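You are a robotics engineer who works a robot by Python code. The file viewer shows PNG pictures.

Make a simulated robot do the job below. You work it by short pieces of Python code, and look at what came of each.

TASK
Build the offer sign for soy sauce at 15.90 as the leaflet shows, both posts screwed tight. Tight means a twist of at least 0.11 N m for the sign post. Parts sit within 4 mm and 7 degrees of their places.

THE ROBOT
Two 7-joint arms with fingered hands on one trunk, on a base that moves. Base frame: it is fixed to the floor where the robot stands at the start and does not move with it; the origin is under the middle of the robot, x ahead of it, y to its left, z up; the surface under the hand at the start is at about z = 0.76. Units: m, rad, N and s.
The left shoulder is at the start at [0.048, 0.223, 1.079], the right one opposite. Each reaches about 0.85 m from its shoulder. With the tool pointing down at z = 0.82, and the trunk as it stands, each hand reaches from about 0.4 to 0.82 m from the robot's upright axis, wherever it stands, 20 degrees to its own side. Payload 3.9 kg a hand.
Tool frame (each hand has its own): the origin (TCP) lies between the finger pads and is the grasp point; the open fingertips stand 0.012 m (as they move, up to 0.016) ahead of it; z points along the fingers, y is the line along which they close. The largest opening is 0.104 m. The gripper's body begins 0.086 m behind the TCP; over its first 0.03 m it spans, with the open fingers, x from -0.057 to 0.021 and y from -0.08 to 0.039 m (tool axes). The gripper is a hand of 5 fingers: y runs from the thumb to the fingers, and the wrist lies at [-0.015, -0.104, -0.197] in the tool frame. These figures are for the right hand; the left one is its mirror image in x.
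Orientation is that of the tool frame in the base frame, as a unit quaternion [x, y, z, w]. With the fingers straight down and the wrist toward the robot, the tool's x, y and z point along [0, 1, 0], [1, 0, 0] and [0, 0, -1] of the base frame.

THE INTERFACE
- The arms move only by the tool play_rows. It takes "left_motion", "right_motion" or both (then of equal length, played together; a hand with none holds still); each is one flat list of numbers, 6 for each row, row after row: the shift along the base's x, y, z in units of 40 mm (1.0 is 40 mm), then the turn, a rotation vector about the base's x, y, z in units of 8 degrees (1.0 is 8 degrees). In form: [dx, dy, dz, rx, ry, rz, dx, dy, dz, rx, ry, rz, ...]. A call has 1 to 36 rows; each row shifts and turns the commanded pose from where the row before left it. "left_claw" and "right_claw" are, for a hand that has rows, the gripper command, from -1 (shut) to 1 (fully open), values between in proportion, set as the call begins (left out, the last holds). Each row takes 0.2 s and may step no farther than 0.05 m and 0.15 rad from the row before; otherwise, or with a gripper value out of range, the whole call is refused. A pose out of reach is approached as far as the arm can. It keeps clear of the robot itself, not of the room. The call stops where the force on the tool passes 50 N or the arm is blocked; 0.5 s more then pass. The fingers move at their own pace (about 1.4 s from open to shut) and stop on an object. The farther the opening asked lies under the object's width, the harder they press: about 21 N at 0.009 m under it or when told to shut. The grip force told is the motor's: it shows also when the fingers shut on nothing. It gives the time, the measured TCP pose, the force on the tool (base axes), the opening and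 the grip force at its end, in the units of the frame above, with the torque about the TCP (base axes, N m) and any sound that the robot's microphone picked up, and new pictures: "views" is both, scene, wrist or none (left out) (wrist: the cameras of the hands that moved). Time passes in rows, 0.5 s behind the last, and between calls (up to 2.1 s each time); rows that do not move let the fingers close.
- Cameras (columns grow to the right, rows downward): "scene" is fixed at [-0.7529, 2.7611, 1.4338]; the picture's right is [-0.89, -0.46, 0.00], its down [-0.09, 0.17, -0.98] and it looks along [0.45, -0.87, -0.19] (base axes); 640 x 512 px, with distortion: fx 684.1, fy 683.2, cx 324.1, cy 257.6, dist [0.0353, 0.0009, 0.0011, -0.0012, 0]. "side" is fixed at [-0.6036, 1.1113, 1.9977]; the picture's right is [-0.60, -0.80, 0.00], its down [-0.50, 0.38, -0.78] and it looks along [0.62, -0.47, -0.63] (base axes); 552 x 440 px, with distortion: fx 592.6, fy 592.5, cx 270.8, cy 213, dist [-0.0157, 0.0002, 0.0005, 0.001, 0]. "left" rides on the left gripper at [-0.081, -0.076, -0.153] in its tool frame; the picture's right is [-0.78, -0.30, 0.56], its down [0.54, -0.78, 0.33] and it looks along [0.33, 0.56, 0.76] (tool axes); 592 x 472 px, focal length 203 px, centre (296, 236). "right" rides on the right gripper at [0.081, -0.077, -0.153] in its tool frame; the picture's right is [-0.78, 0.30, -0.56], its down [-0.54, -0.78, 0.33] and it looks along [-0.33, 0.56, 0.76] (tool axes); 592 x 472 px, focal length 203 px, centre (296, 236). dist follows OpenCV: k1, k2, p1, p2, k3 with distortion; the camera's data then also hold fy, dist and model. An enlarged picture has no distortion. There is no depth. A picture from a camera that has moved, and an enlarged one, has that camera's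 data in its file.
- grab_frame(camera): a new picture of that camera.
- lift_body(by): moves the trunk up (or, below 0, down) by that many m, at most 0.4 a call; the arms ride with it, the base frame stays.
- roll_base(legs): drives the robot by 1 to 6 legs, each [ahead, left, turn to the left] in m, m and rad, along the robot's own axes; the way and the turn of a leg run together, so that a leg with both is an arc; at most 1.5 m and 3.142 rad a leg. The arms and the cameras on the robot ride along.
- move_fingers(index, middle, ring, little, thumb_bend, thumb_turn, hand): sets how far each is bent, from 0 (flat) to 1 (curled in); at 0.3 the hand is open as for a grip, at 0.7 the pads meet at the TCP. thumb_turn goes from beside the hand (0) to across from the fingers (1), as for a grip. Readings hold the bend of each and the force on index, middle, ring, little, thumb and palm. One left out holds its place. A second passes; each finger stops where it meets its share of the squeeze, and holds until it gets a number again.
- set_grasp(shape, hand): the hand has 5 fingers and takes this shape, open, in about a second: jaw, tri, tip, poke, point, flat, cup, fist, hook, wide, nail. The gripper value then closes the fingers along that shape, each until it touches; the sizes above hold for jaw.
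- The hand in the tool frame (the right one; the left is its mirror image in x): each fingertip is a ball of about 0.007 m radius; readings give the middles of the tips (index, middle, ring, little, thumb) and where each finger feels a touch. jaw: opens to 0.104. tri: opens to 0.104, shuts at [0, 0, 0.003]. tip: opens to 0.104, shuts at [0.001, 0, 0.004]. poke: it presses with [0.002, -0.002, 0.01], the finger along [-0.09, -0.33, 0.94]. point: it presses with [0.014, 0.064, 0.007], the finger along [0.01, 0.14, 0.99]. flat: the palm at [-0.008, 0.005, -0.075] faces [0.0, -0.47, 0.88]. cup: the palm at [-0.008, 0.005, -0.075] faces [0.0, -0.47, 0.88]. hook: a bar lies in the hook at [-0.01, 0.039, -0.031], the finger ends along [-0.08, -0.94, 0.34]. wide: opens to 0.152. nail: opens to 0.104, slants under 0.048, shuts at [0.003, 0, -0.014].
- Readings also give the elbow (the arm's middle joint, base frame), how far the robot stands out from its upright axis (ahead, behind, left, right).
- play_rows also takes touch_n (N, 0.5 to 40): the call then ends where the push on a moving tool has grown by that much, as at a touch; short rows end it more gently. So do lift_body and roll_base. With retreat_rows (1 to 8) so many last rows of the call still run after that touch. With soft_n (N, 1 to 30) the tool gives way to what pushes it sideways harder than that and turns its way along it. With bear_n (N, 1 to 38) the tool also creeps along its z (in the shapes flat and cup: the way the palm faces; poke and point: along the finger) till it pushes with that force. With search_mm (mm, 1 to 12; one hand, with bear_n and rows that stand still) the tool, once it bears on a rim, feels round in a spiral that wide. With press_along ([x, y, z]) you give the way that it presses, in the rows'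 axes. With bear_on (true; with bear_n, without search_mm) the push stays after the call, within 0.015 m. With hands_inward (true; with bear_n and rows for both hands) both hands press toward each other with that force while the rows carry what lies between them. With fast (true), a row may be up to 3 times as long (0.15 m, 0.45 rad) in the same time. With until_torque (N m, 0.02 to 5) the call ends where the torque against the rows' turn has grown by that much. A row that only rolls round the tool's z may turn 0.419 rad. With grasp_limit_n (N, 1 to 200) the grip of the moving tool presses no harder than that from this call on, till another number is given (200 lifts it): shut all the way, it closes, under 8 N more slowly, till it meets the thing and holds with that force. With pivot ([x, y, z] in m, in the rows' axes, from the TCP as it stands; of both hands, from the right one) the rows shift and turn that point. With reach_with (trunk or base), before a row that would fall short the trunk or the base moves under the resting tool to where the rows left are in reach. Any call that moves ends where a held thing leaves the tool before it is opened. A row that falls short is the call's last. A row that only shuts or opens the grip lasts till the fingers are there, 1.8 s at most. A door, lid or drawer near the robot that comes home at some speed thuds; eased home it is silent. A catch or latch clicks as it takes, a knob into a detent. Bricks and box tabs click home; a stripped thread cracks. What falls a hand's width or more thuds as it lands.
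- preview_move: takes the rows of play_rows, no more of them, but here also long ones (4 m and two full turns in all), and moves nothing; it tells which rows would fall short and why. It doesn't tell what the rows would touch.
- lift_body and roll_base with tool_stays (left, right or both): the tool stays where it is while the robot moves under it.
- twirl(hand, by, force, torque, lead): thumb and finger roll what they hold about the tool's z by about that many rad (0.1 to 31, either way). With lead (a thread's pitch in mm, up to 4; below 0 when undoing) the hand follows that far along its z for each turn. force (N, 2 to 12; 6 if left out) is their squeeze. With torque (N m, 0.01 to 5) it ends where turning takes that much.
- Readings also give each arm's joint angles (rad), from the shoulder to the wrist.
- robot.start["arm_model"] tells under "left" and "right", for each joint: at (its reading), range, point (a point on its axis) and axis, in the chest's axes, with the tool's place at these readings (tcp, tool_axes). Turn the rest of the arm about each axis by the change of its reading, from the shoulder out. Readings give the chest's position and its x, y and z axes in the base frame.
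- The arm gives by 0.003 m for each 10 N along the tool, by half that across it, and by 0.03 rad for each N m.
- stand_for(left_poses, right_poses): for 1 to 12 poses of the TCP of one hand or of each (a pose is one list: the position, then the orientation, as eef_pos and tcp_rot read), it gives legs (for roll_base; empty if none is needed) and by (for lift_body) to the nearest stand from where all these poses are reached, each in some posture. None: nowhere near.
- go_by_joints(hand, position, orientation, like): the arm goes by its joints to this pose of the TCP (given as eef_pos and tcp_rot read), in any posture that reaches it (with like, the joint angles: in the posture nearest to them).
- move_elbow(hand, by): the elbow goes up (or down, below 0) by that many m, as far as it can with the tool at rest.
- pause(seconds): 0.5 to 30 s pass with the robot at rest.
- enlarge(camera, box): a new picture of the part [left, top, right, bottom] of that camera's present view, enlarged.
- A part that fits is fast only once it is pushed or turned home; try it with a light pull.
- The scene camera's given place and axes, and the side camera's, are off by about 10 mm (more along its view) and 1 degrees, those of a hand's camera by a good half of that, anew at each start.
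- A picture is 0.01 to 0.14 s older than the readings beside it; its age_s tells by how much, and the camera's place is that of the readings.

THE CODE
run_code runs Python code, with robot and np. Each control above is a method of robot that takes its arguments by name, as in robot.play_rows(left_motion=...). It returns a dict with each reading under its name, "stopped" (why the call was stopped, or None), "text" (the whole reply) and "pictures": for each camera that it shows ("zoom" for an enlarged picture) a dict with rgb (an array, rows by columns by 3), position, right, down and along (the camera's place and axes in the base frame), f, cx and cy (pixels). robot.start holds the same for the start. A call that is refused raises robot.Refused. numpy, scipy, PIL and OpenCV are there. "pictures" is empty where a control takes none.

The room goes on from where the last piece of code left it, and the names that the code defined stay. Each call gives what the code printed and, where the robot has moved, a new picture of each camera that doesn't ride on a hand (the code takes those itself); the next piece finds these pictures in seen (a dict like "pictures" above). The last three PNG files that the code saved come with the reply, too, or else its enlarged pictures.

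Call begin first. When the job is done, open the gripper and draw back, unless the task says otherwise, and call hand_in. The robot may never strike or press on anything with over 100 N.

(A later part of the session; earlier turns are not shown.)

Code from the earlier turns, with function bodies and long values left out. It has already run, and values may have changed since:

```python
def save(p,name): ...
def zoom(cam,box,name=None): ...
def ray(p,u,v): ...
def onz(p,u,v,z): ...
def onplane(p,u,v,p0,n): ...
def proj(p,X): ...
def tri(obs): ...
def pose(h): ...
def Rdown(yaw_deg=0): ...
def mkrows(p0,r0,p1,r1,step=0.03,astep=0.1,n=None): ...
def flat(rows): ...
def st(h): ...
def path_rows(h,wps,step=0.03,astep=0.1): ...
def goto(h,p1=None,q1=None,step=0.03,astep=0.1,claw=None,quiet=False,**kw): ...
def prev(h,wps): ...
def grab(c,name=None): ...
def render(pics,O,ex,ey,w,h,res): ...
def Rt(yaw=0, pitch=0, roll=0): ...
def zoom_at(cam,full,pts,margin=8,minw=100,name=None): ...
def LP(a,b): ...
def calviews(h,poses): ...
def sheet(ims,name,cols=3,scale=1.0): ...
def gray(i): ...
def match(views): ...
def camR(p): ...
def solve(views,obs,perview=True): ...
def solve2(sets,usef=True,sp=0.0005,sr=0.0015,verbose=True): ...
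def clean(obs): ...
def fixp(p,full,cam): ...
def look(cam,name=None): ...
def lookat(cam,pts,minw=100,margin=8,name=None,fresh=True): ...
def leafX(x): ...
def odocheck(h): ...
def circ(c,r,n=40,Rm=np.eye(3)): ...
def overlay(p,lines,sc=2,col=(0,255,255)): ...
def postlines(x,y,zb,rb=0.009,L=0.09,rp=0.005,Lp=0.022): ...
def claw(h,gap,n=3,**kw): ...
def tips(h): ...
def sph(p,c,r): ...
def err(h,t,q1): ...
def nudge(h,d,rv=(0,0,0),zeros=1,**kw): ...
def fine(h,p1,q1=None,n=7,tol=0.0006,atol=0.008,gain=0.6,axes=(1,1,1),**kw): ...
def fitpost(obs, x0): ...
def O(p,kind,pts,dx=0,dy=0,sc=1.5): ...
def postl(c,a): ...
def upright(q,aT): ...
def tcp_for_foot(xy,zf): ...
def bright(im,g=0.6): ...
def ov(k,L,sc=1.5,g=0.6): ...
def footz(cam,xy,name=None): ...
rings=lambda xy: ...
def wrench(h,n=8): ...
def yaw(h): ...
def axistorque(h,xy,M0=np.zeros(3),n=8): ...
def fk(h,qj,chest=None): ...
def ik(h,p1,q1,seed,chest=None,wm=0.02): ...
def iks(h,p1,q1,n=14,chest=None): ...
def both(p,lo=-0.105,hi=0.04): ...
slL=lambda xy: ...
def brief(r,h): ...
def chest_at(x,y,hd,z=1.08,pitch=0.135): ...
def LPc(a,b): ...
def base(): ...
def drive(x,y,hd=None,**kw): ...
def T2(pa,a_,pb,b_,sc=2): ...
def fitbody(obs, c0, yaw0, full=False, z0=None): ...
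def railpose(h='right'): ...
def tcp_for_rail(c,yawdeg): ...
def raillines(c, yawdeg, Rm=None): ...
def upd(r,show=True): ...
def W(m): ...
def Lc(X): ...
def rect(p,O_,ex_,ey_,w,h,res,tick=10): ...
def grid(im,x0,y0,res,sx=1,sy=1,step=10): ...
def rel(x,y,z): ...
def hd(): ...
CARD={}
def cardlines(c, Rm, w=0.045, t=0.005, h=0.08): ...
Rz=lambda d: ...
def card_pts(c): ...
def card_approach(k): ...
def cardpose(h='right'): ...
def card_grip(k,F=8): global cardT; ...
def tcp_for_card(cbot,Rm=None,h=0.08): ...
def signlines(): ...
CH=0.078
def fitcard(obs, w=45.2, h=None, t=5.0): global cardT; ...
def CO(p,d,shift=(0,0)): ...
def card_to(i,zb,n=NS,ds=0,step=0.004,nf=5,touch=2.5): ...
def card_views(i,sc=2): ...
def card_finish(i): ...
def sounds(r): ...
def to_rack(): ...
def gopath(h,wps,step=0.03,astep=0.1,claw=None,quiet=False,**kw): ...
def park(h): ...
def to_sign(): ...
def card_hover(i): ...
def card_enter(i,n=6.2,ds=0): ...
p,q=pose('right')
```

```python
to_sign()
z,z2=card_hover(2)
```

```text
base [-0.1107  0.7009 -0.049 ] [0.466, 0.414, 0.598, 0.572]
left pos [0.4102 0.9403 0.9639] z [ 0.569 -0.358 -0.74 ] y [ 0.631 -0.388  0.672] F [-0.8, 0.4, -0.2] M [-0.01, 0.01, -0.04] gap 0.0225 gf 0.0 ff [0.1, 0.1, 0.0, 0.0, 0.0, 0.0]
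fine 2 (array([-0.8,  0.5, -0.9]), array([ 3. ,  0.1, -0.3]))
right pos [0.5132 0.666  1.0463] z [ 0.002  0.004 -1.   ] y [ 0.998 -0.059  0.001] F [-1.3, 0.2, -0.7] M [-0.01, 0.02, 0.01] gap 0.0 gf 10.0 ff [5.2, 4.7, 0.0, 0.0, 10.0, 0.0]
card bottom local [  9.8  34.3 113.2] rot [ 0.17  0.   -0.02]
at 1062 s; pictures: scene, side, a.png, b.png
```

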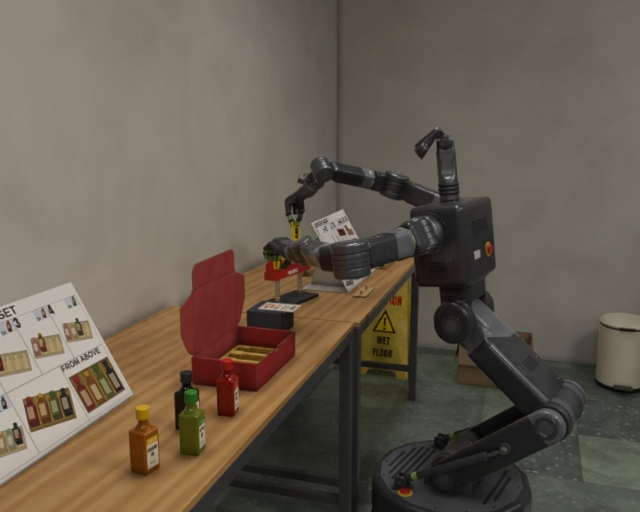

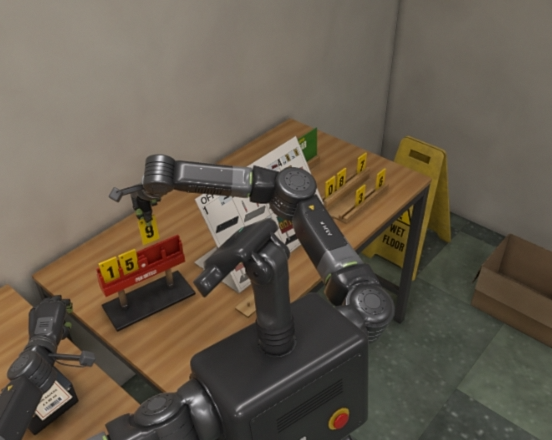

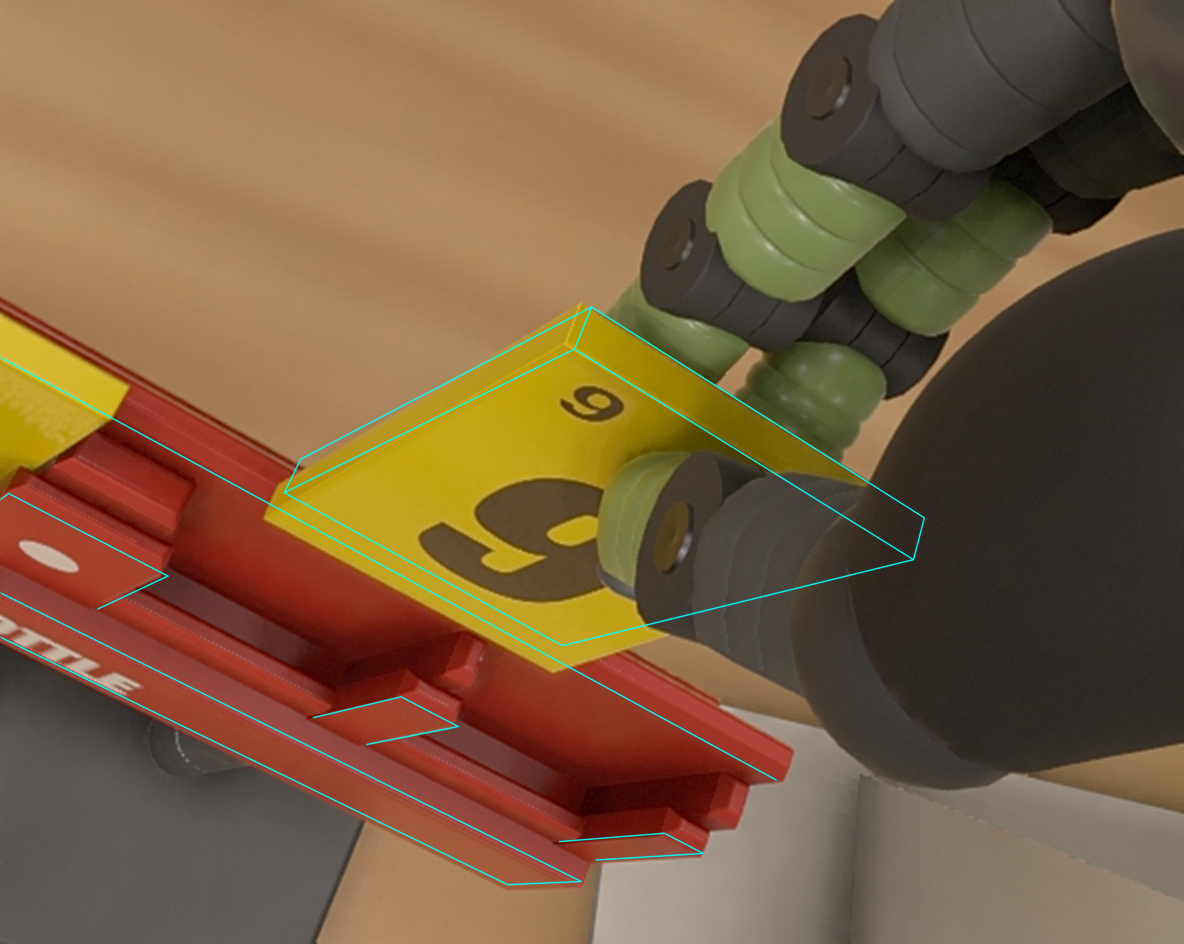

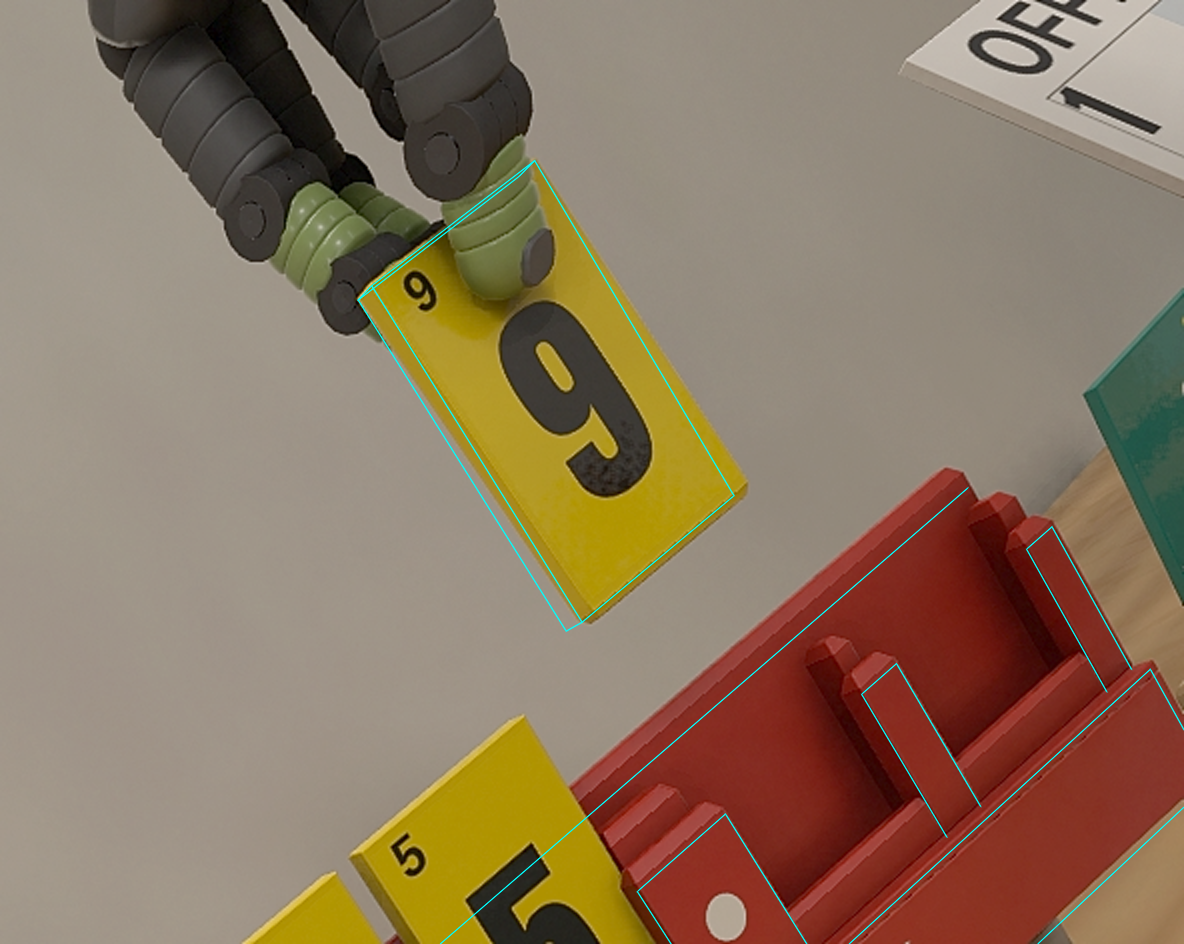

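```python
fitcard(CO(z,dict(bTL=(581,303),fTL=(566,343),fBL=(265,517),fBR=(554,671),bBL=(277,484)))+CO(z2,dict(fTL=(369,287),bTL=(357,297),fTR=(536,159),fBL=(595,622),fBR=(748,489))),h=0.076)
card_to(2,95,n=8,nf=2); card_to(2,80,n=7.2,ds=0.3); z,z2=card_views(2)
```

```text
res [0.3 0.4 0.  0.9 0.5 0.1 0.9 0.4 1.1 0.3] h 8.077935669463161e-28 shift mm [-0.3  0.7 -0.3] rot deg [ 0.17  2.82 -0.2 ] in tool [ 0.0003 -0.0008 -0.0078]
fine 1 (array([-0.1, -0.8, -0.5]), array([-1.1, -1.4, -5.4]))
fine 1 (array([-0.1,  0.3,  0.3]), array([-2.8, -2.8,  5.9]))
right pos [0.5162 0.6647 1.0134] z [ 0.054 -0.004 -0.999] y [ 0.997 -0.049  0.054] F [-0.9, -0.1, 0.6] M [-0.02, 0.0, -0.03] gap 0.0 gf 9.9 ff [5.1, 5.1, 0.1, 0.1, 10.3, 0.0]
card bottom local [ 7.2 35.2 80. ] rot [-0.16 -0.16  0.34]
at 1068 s; pictures: scene, side, a.png, b.png
```

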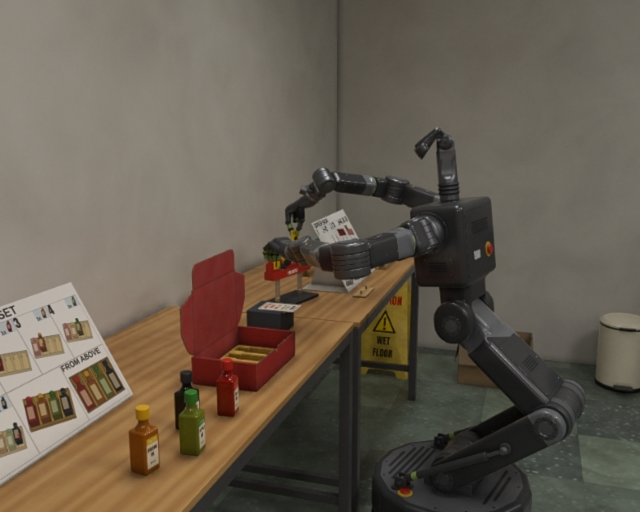

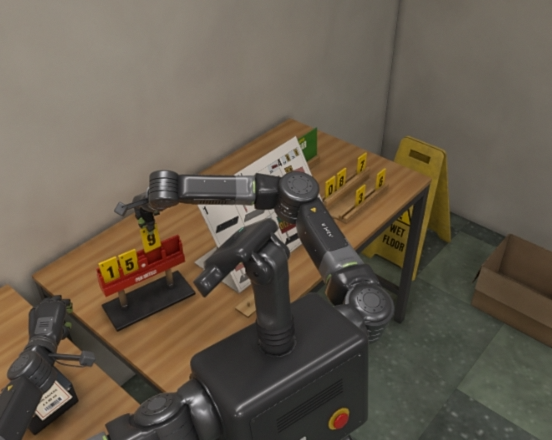

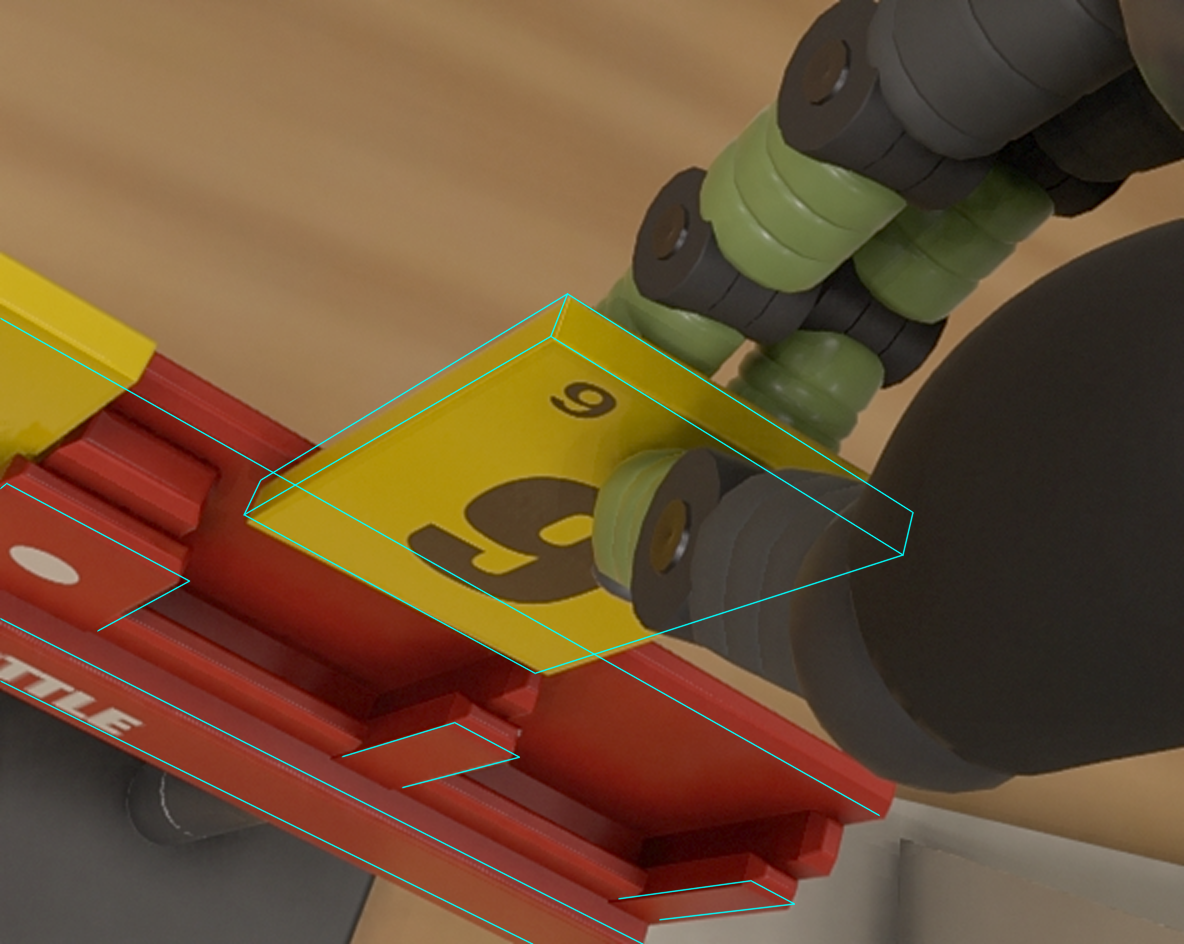

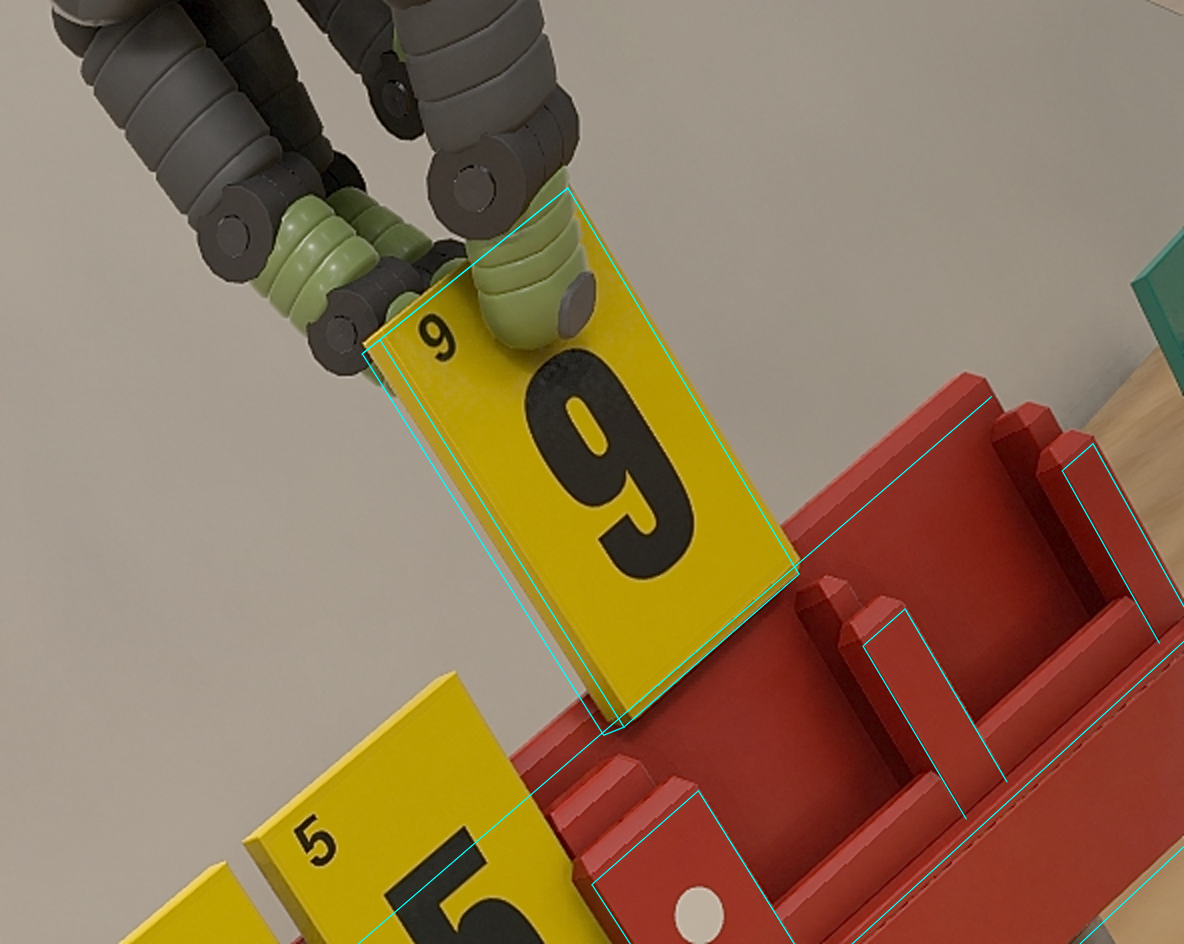

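```python
fitcard(CO(z,dict(bTL=(568,295),fTL=(553,336),fBL=(249,521),fBR=(546,675),bBL=(262,487)))+CO(z2,dict(fTL=(378,337),bTL=(364,344),fTR=(571,186),fBL=(629,720),fBR=(802,567),bBL=(610,727))),h=0.076)
c,M=cardpose(); print(Lc(c+M@[0,0,-CH]))
card_to(2,78,n=7.1,ds=0.0,nf=3)
c,M=cardpose(); print(Lc(c+M@[0,0,-CH]))
p,q=pose('right')
r=goto('right',p+[0,0,-0.016],None,step=0.002,touch_n=2.5)
print(r['stopped'])
z,z2=card_views(2)
```

```text
res [0.3 0.3 0.1 0.4 0.3 0.5 0.8 0.9 0.1 0.2 0.4] h -4.344218734742e-11 shift mm [-0.1 -0.4  0.5] rot deg [-0.36  0.34  0.7 ] in tool [-0.0001 -0.0008 -0.0083]
[ 7.7 36.1 80.5]
fine 2 (array([0.2, 0.8, 0. ]), array([-2.9,  0.2, -4.3]))
[ 6.9 34.3 78. ]
right pos [0.5174 0.6641 0.9962] z [ 0.057  0.001 -0.998] y [ 0.996 -0.072  0.056] F [-0.6, 0.8, 0.0] M [0.03, 0.03, 0.02] gap 0.0 gf 9.8 ff [5.3, 4.7, 0.0, 0.1, 10.0, 0.0]
None
right pos [0.5173 0.6662 0.9949] z [ 0.057  0.001 -0.998] y [ 0.996 -0.072  0.056] F [-0.4, 0.8, -0.6] M [-0.01, 0.01, -0.01] gap 0.0 gf 9.9 ff [5.2, 4.7, 0.0, 0.0, 10.0, 0.1]
card bottom local [ 6.5 34.1 62. ] rot [-0.17  0.01 -0.25]
at 1073 s; pictures: scene, side, a.png, b.png
```

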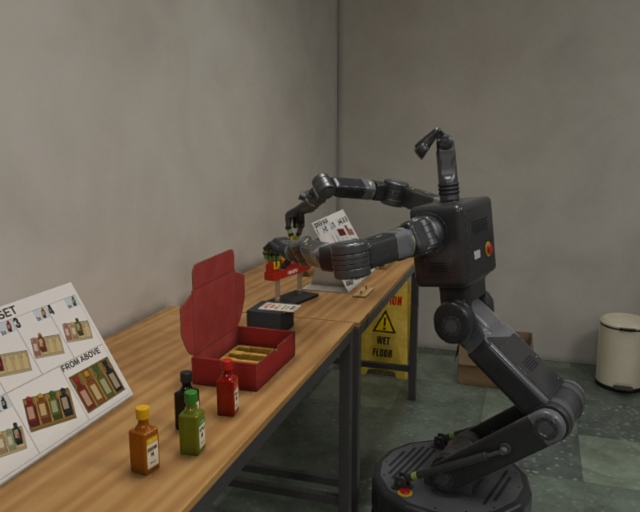

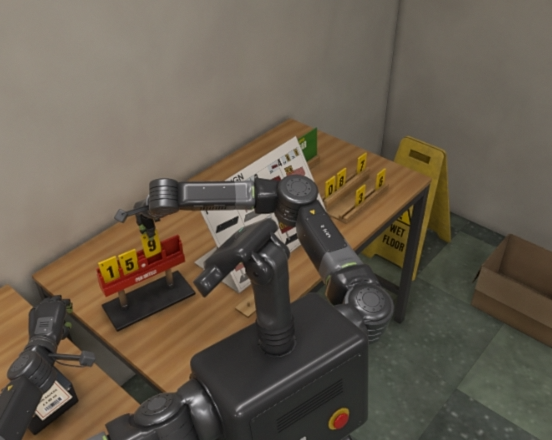

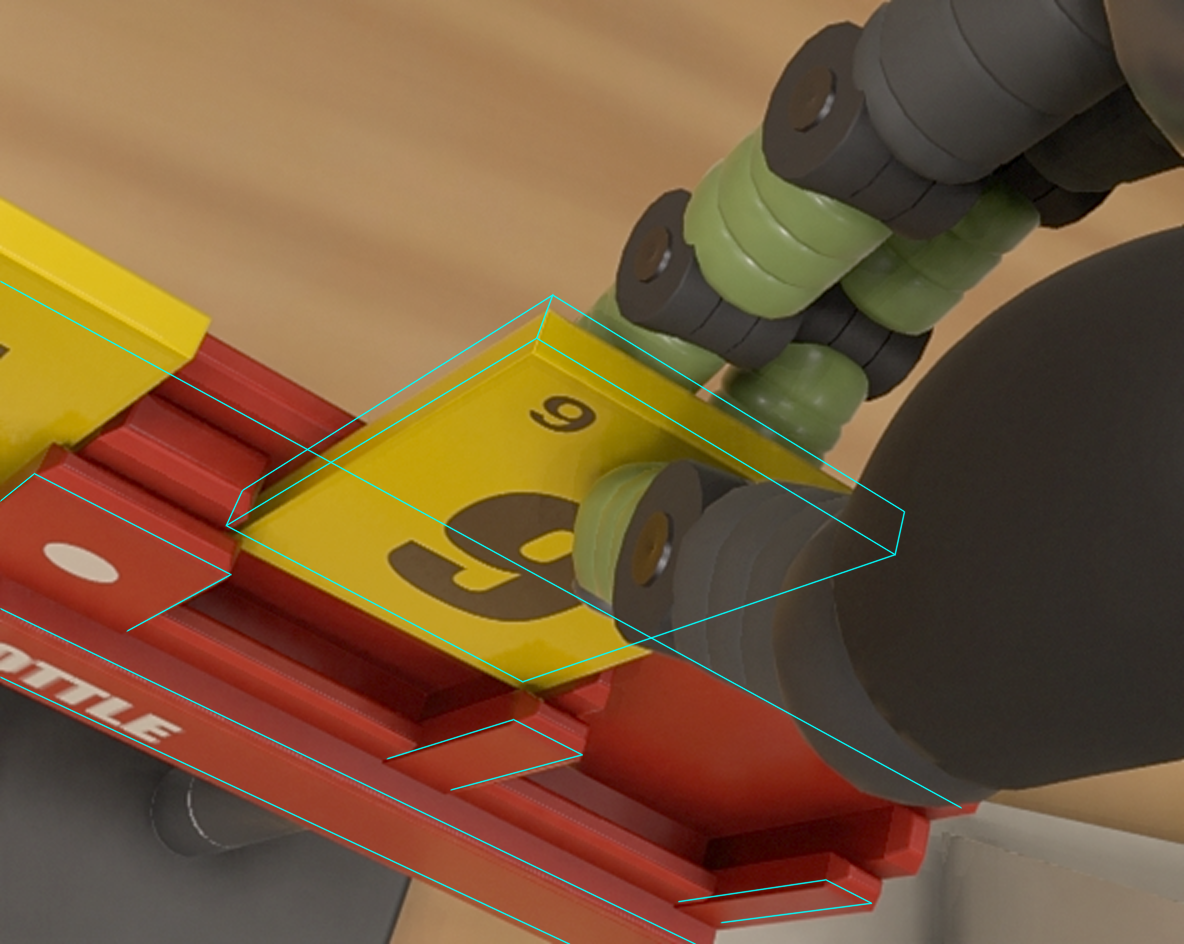

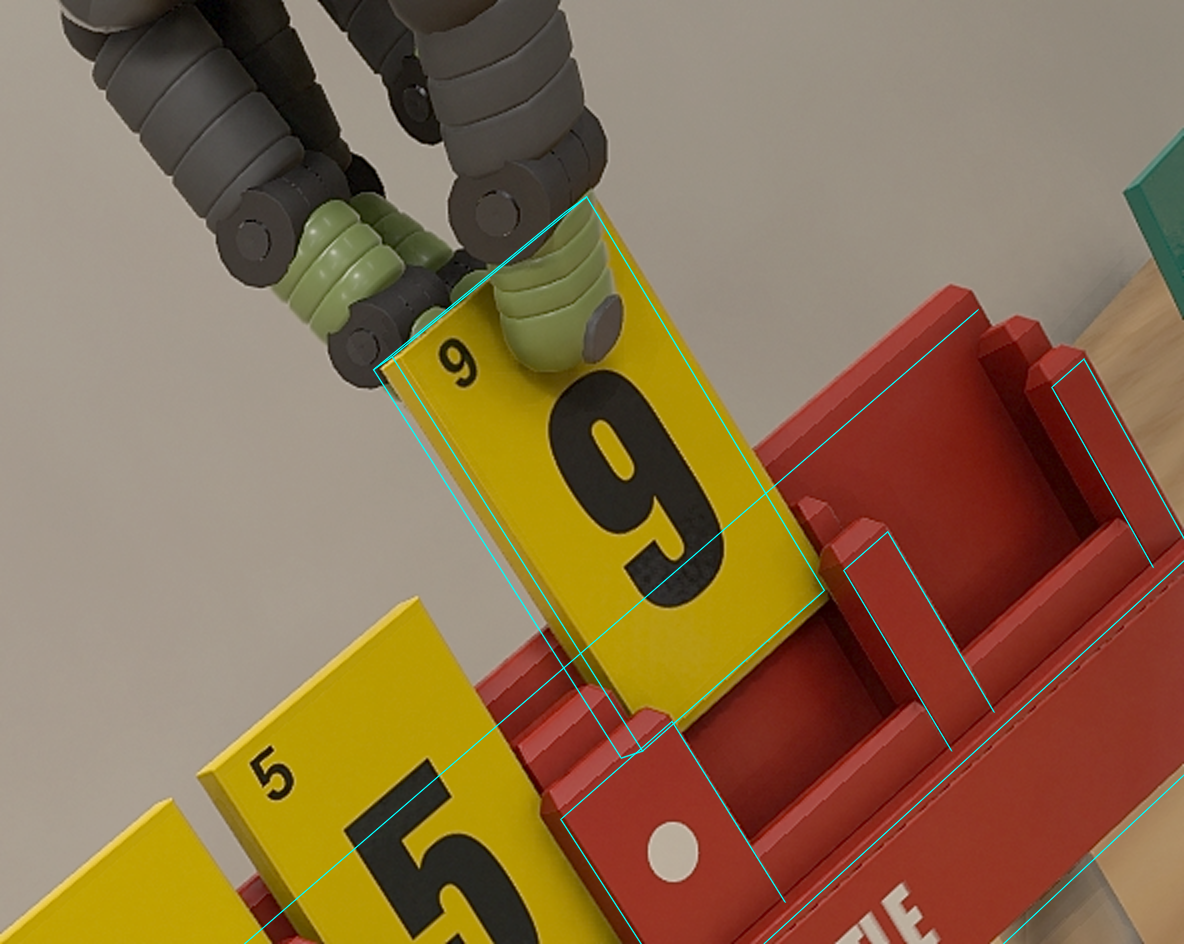

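```python
card_finish(2)
```

```text
STOPPED: stopped in row 18 (right hand): the force on the tool changed by as much as was asked; the commanded pose now lies on the row's line, as far along as the tool got
right pos [0.5176 0.6654 0.964 ] z [ 0.057  0.001 -0.998] y [ 0.996 -0.072  0.056] F [0.0, -0.7, 1.9] M [0.0, 0.03, -0.01] gap 0.0 gf 10.2 ff [5.5, 4.5, 0.0, 0.0, 10.0, 0.0]
bottom [ 6.4 34.8 31.2] [-0.08, -0.17, 1.62] [5.4, 4.5, 0.1, 0.0, 9.9, 0.0]
right pos [0.5175 0.6654 0.9636] z [ 0.057  0.001 -0.998] y [ 0.996 -0.072  0.056] F [0.3, 0.3, -0.7] M [0.05, 0.02, 0.0] gap 0.0226 gf 0.1 ff [0.0, 0.0, 0.0, 0.1, 0.1, 0.0]
right pos [0.5165 0.6653 1.012 ] z [ 0.057  0.001 -0.998] y [ 0.996 -0.072  0.056] F [-0.2, -0.1, 0.8] M [0.01, 0.02, 0.02] gap 0.0226 gf 0.1 ff [0.1, 0.1, 0.0, 0.0, 0.0, 0.0]
at 1083 s; pictures: scene, side, a.png
```

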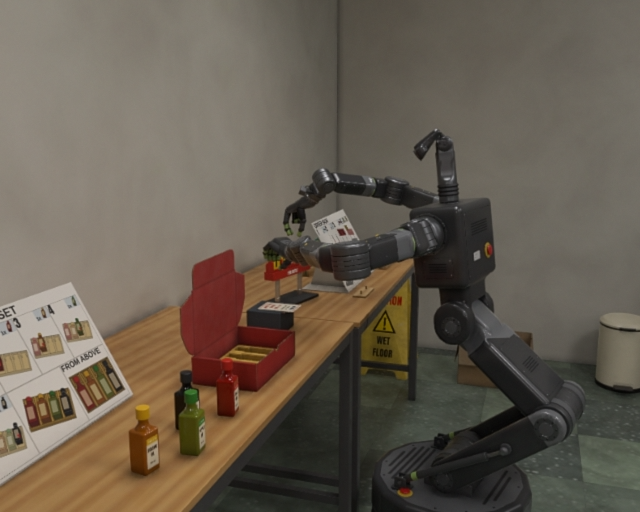

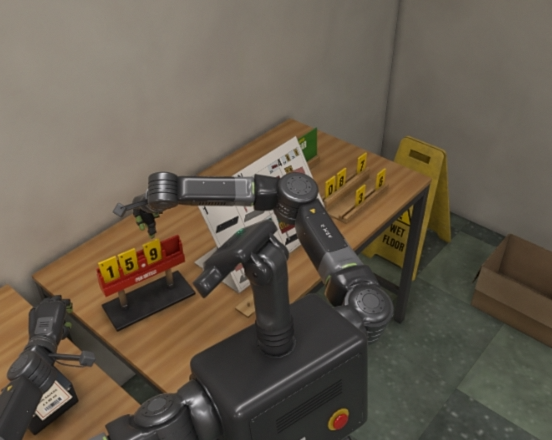

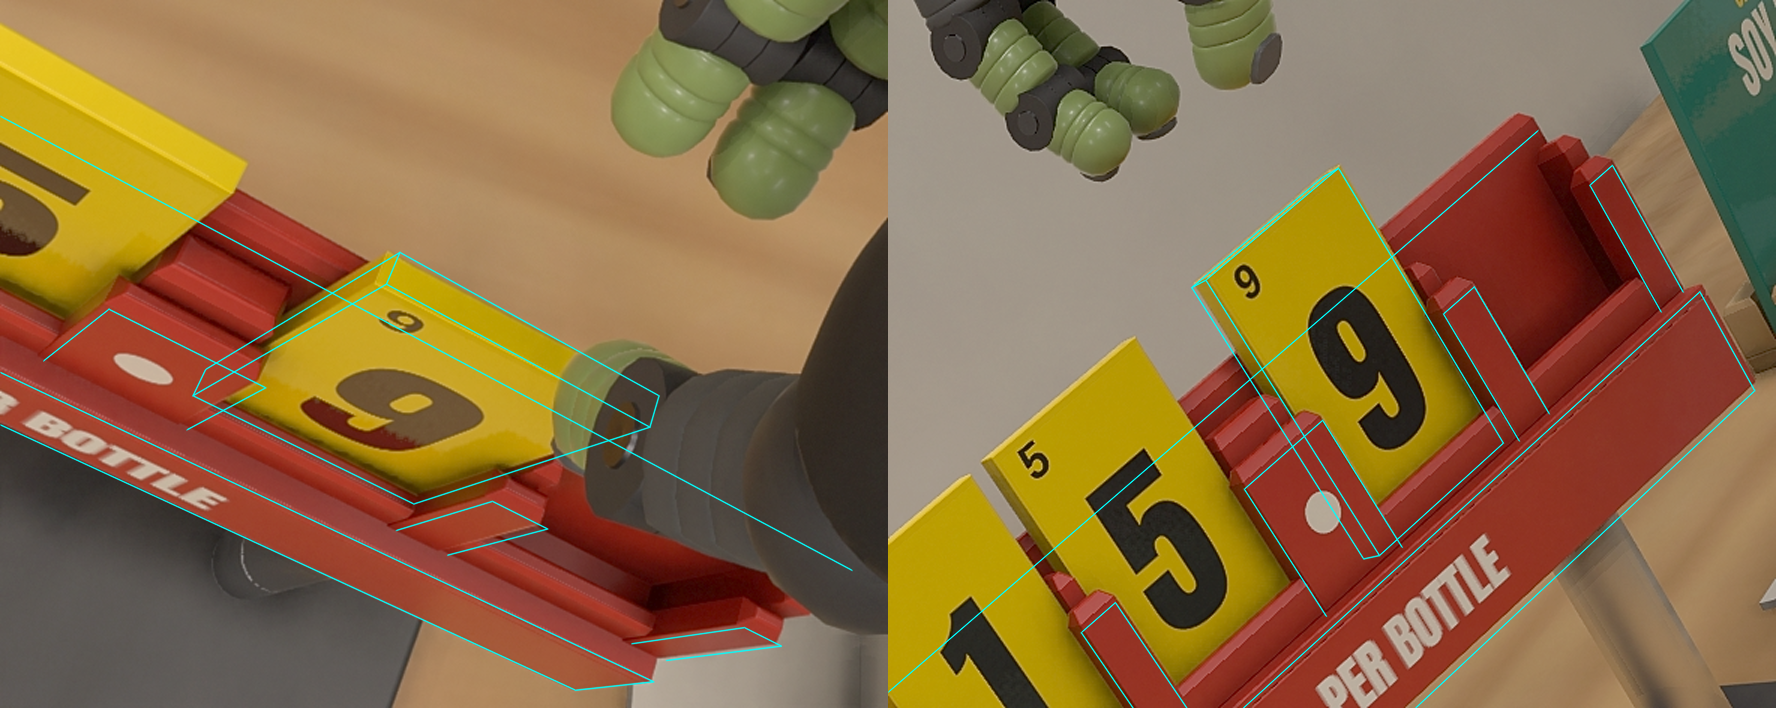

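```python
to_rack()
card_approach('0')
```

```text
base [-0.0609  0.0997  0.079 ] [0.456, 0.412, 0.601, 0.568]
right pos [ 0.3547 -0.1149  1.1612] z [-0.002  0.004 -1.   ] y [ 0.996  0.086 -0.001] F [-0.3, 0.5, 0.5] M [-0.01, -0.01, -0.02] gap 0.0239 gf 0.0 ff [0.1, 0.0, 0.0, 0.0, 0.0, 0.0]
fine 3 (array([1.8, 0. , 0.4]), array([ 3.4, -5.4, -1.3]))
at 1107 s; pictures: scene, side, a.png
```

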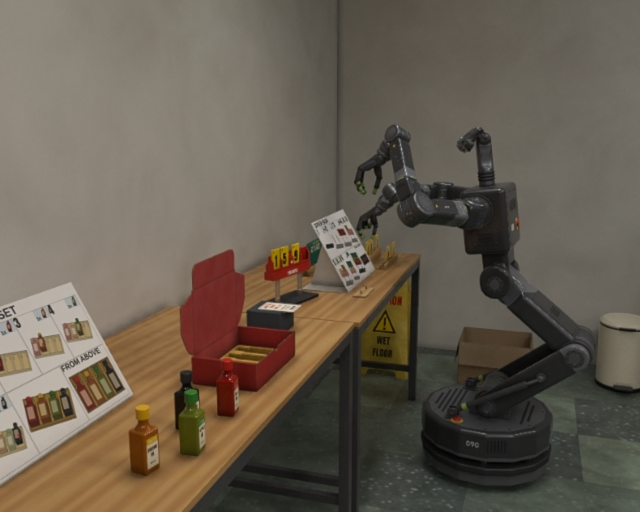

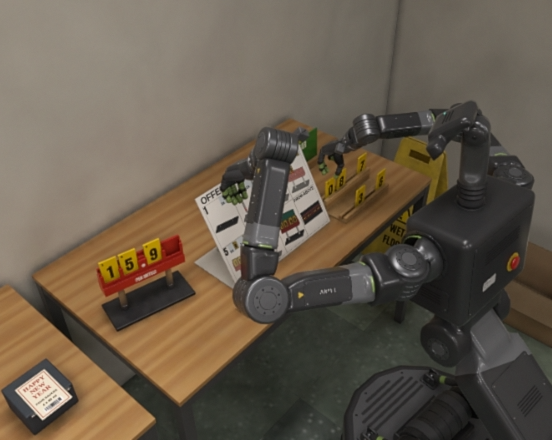

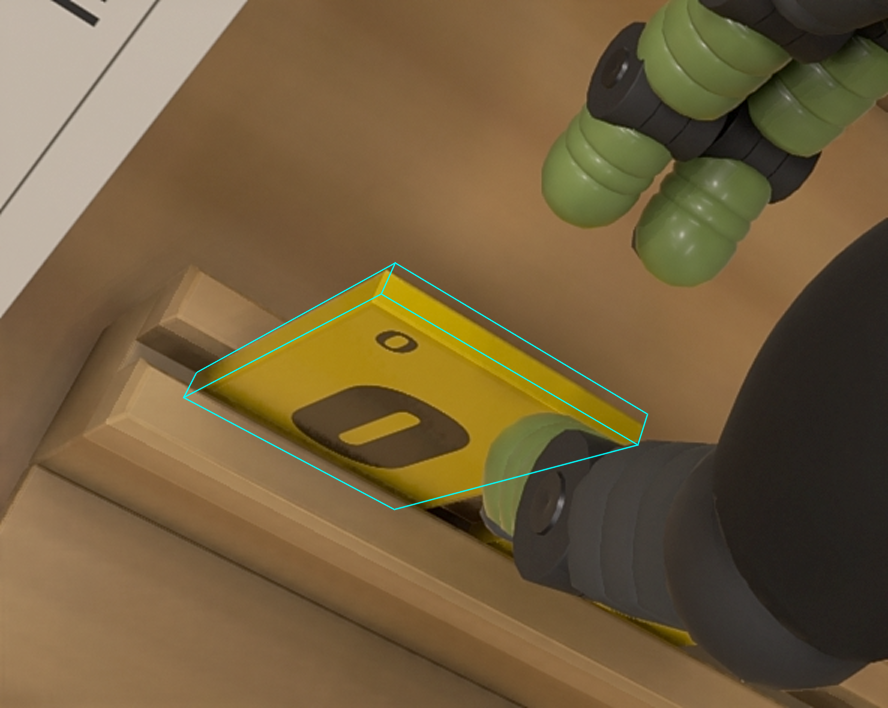

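```python
CARD['0']=CARD['0']+np.array([-0.001,-0.0002,-0.0005])
z=card_grip('0',F=10)
```

```text
fine 4 (array([ 1.3, -0.2,  0.8]), array([-2.1,  6.9, -2.9]))
right pos [0.5255 0.0211 0.8684] z [-0.004 -0.002 -1.   ] y [ 0.981  0.193 -0.004] F [-0.4, -0.5, -1.0] M [-0.05, 0.01, 0.01] gap 0.0108 gf 0.1 ff [0.1, 0.0, 0.0, 0.0, 0.0, 0.1]
right pos [0.5257 0.0211 0.8683] z [-0.007 -0.005 -1.   ] y [ 0.981  0.193 -0.007] F [-0.2, 0.4, 0.3] M [-0.01, -0.02, 0.02] gap 0.0002 gf 3.8 ff [1.8, 3.0, 0.0, 0.0, 4.7, 0.0]
right pos [0.5256 0.0211 0.8683] z [-0.005 -0.003 -1.   ] y [ 0.981  0.191 -0.006] F [0.4, 0.5, -0.2] M [0.0, -0.02, 0.01] gap 0.0002 gf 9.9 ff [4.5, 5.6, 0.0, 0.1, 9.9, 0.0]
[[0.0081, 0.0079, 0.0044], [-0.0085, 0.007, 0.0033], [-0.0238, -0.0068, -0.0627], [-0.0361, -0.0077, -0.0693], [0.0006, -0.0085, 0.0034]] [[0.0083, 0.0025, 0.0039], [-0.0081, 0.0011, 0.004], None, None, [0.0002, -0.0026, 0.004]]
right pos [0.5251 0.0204 0.8916] z [-0.005 -0.003 -1.   ] y [ 0.981  0.191 -0.006] F [0.0, 0.3, 0.2] M [-0.02, 0.01, 0.02] gap 0.0002 gf 10.4 ff [4.7, 5.2, 0.0, 0.1, 10.0, 0.0]
right pos [0.5251 0.0195 0.9924] z [-0.007 -0.002 -1.   ] y [ 0.981  0.191 -0.007] F [0.4, 0.2, -0.8] M [0.03, 0.01, 0.03] gap 0.0002 gf 10.4 ff [4.7, 5.2, 0.0, 0.0, 9.9, 0.1]
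[0.08, 0.01, 0.02] [[0.0081, 0.0079, 0.0044], [-0.0085, 0.007, 0.0033], [-0.0248, -0.0046, -0.0652], [-0.0362, -0.0051, -0.0709], [0.0006, -0.0085, 0.0034]] [[0.0082, 0.0032, 0.0044], [-0.0081, 0.0019, 0.0043], None, None, [-0.0005, -0.0036, 0.0038]]
at 1120 s; pictures: scene, side, a.png
```

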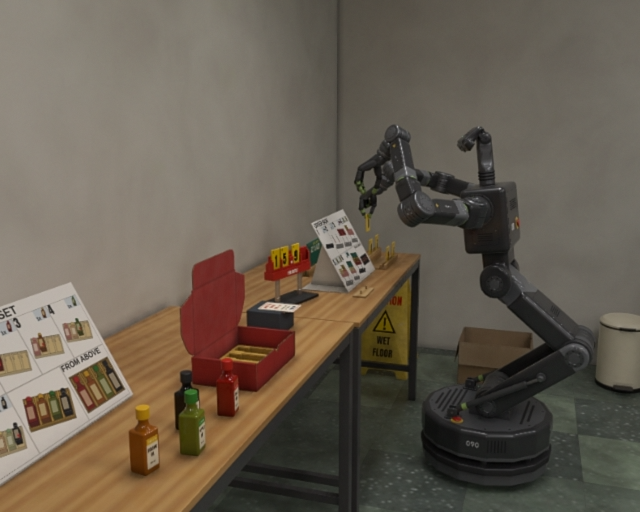

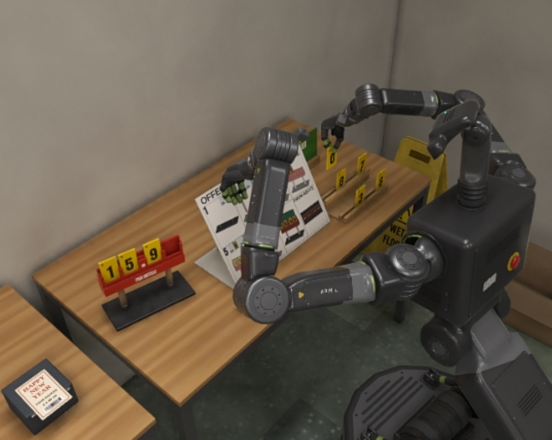

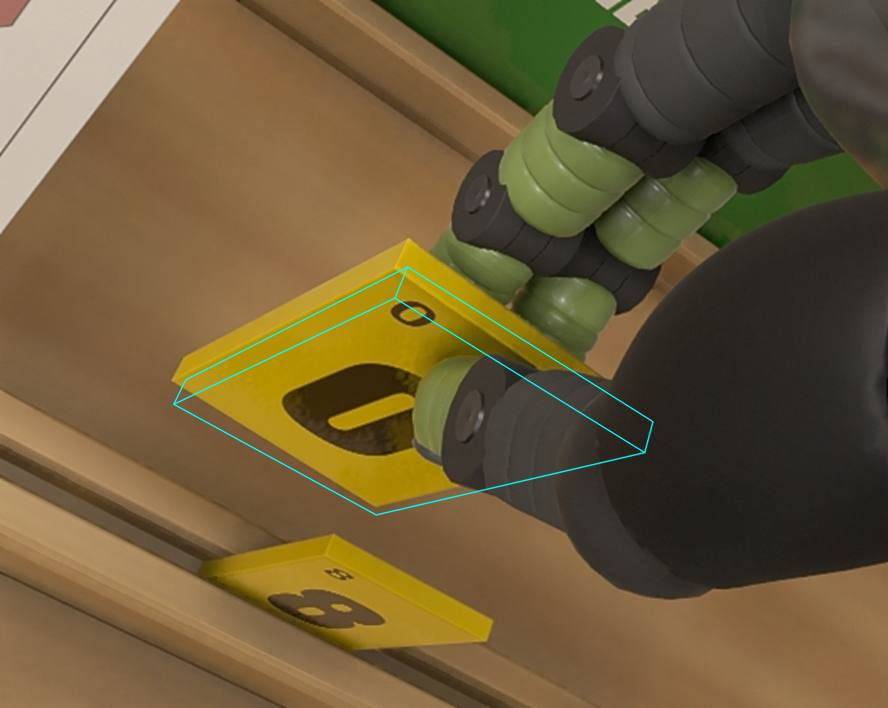

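```python
p,q=pose('right'); goto('right',p+[-0.07,-0.03,0.06],None,step=0.02,quiet=True)
to_sign()
z,z2=card_hover(3)
```

```text
base [-0.1151  0.7169 -0.051 ] [0.468, 0.415, 0.599, 0.571]
left pos [0.4094 0.9385 0.9656] z [ 0.569 -0.359 -0.74 ] y [ 0.626 -0.393  0.673] F [-0.3, -0.8, 0.2] M [0.02, -0.01, -0.05] gap 0.0225 gf 0.0 ff [0.0, 0.0, 0.1, 0.0, 0.1, 0.0]
fine 2 (array([ 1.8, -0. , -0.1]), array([-3.7, -3. , -4.4]))
right pos [0.5139 0.612  1.0478] z [-0.003 -0.006 -1.   ] y [ 0.998 -0.065 -0.003] F [0.7, -1.0, 0.3] M [-0.01, 0.01, 0.0] gap 0.0 gf 9.8 ff [5.2, 4.6, 0.0, 0.1, 9.8, 0.1]
card bottom local [  6.9  88.1 113.9] rot [-0.21 -0.17 -0.25]
at 1141 s; pictures: scene, side, a.png, b.png
```

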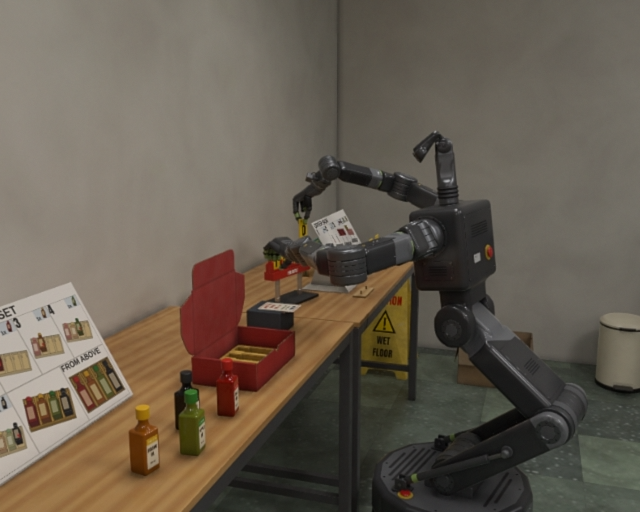

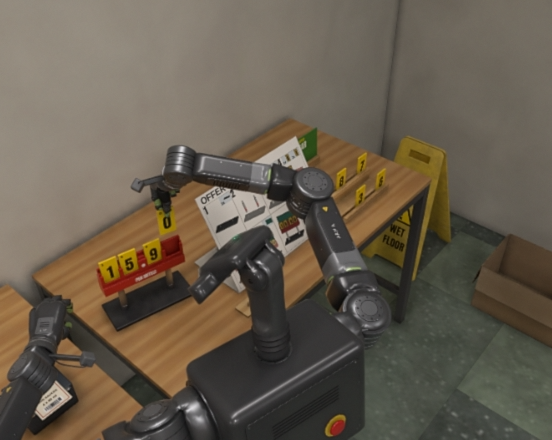

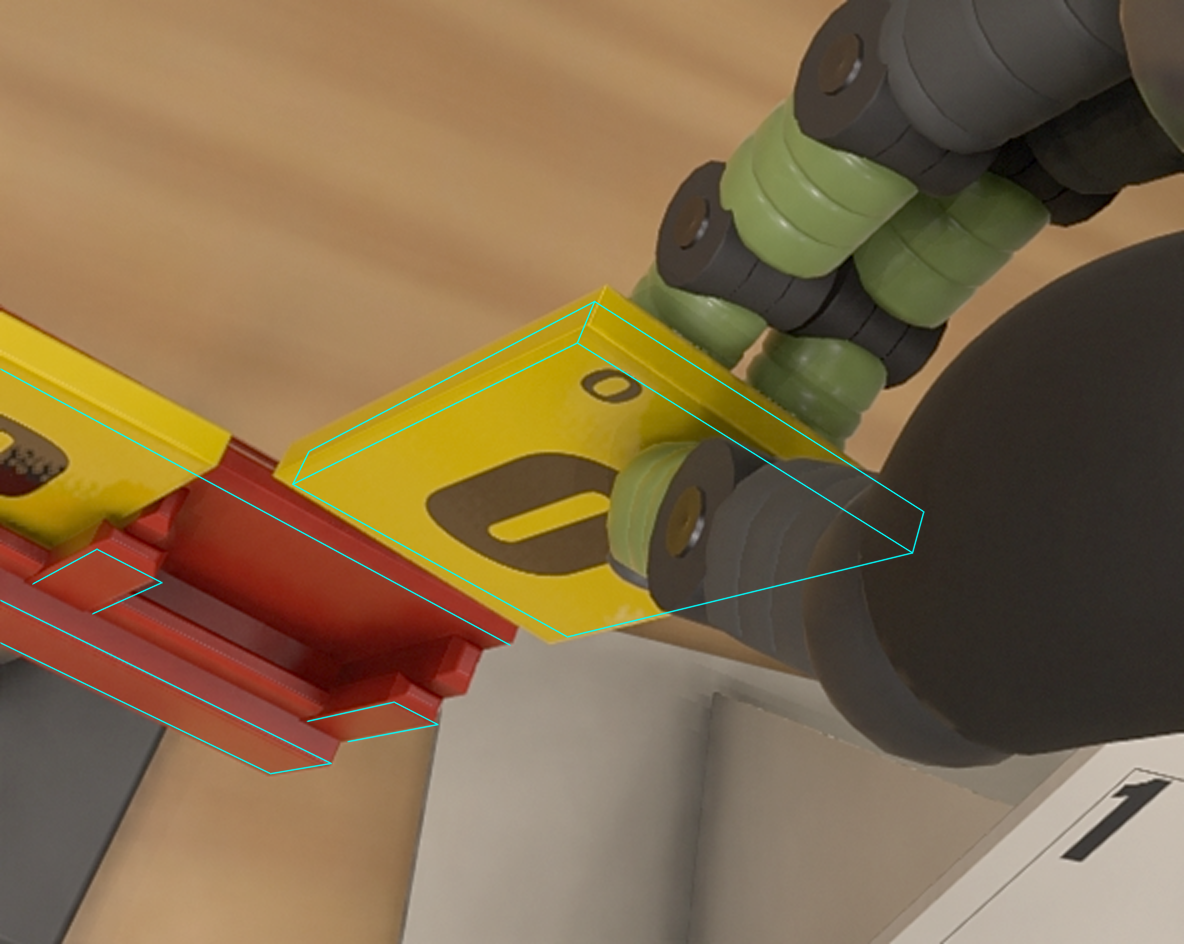

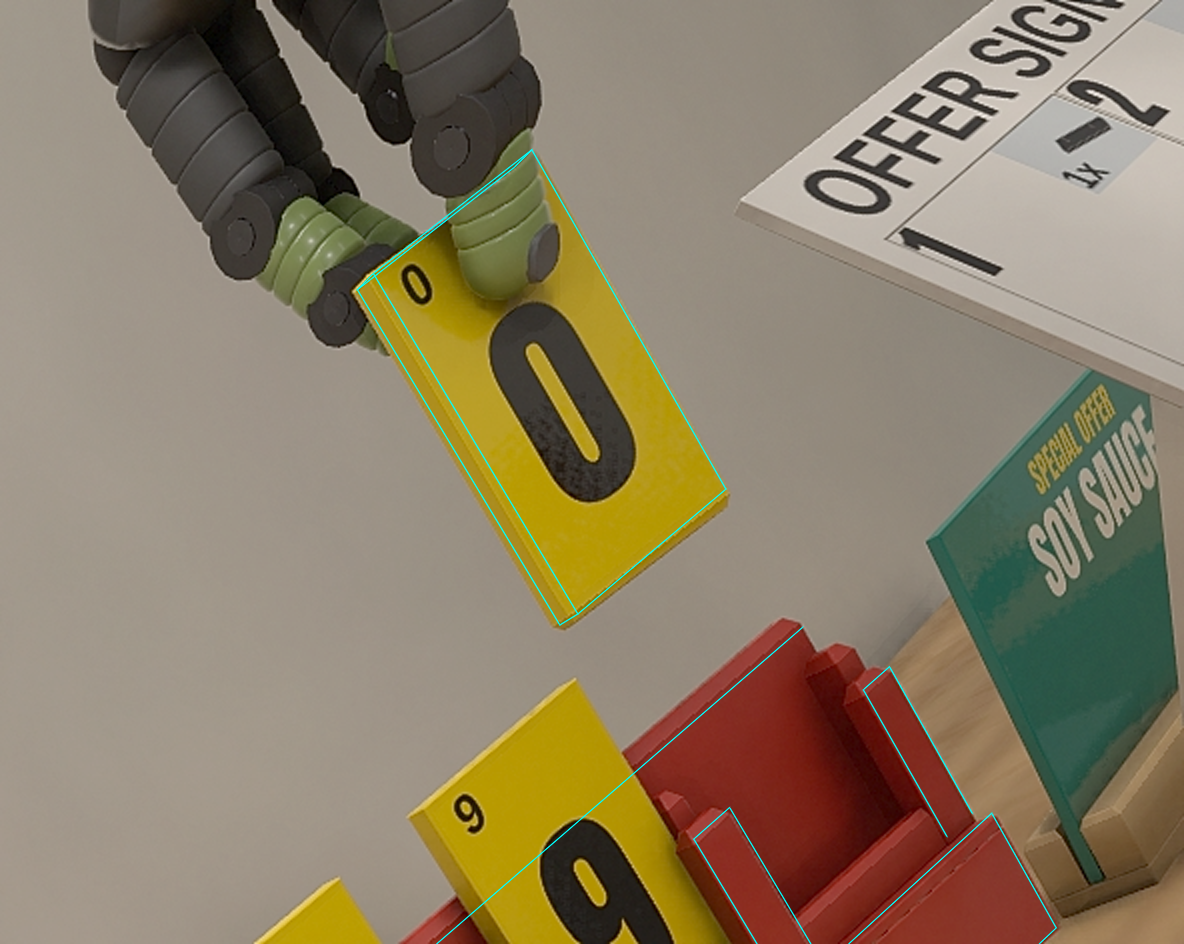

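```python
fitcard(CO(z,dict(bTL=(606,285),fTL=(589,326),fBL=(275,474),fBR=(551,643),bBL=(290,444)),(1,0))+CO(z2,dict(fTL=(367,276),bTL=(353,291),fTR=(531,149),fBL=(571,617),fBR=(727,493),bBL=(554,627)),(-2,0)),h=0.076)
card_to(3,95,n=8,nf=2); card_to(3,80,n=7.1,ds=0.0); z,z2=card_views(3)
```

```text
res [0.4 0.3 0.9 0.3 0.9 0.3 0.5 0.9 0.4 0.  0.4] h 1.2924697071141057e-26 shift mm [ 1.  -0.5 -0.4] rot deg [ 1.82  1.53 -1.78] in tool [-0.0002 -0.0007 -0.0068]
fine 1 (array([-0.3, -0.8, -0.4]), array([-1.2, -3.3,  7.1]))
fine 2 (array([ 0.1,  0.5, -0.2]), array([-2.5, -4.9, -2.8]))
right pos [0.5133 0.6126 1.0141] z [ 0.026 -0.036 -0.999] y [ 0.999 -0.032  0.027] F [-0.6, -0.4, -0.3] M [0.01, 0.04, 0.03] gap 0.0 gf 9.6 ff [5.2, 4.7, 0.1, 0.0, 9.8, 0.1]
card bottom local [ 6.6 87.6 79.8] rot [-0.14 -0.28 -0.16]
at 1147 s; pictures: scene, side, a.png, b.png
```

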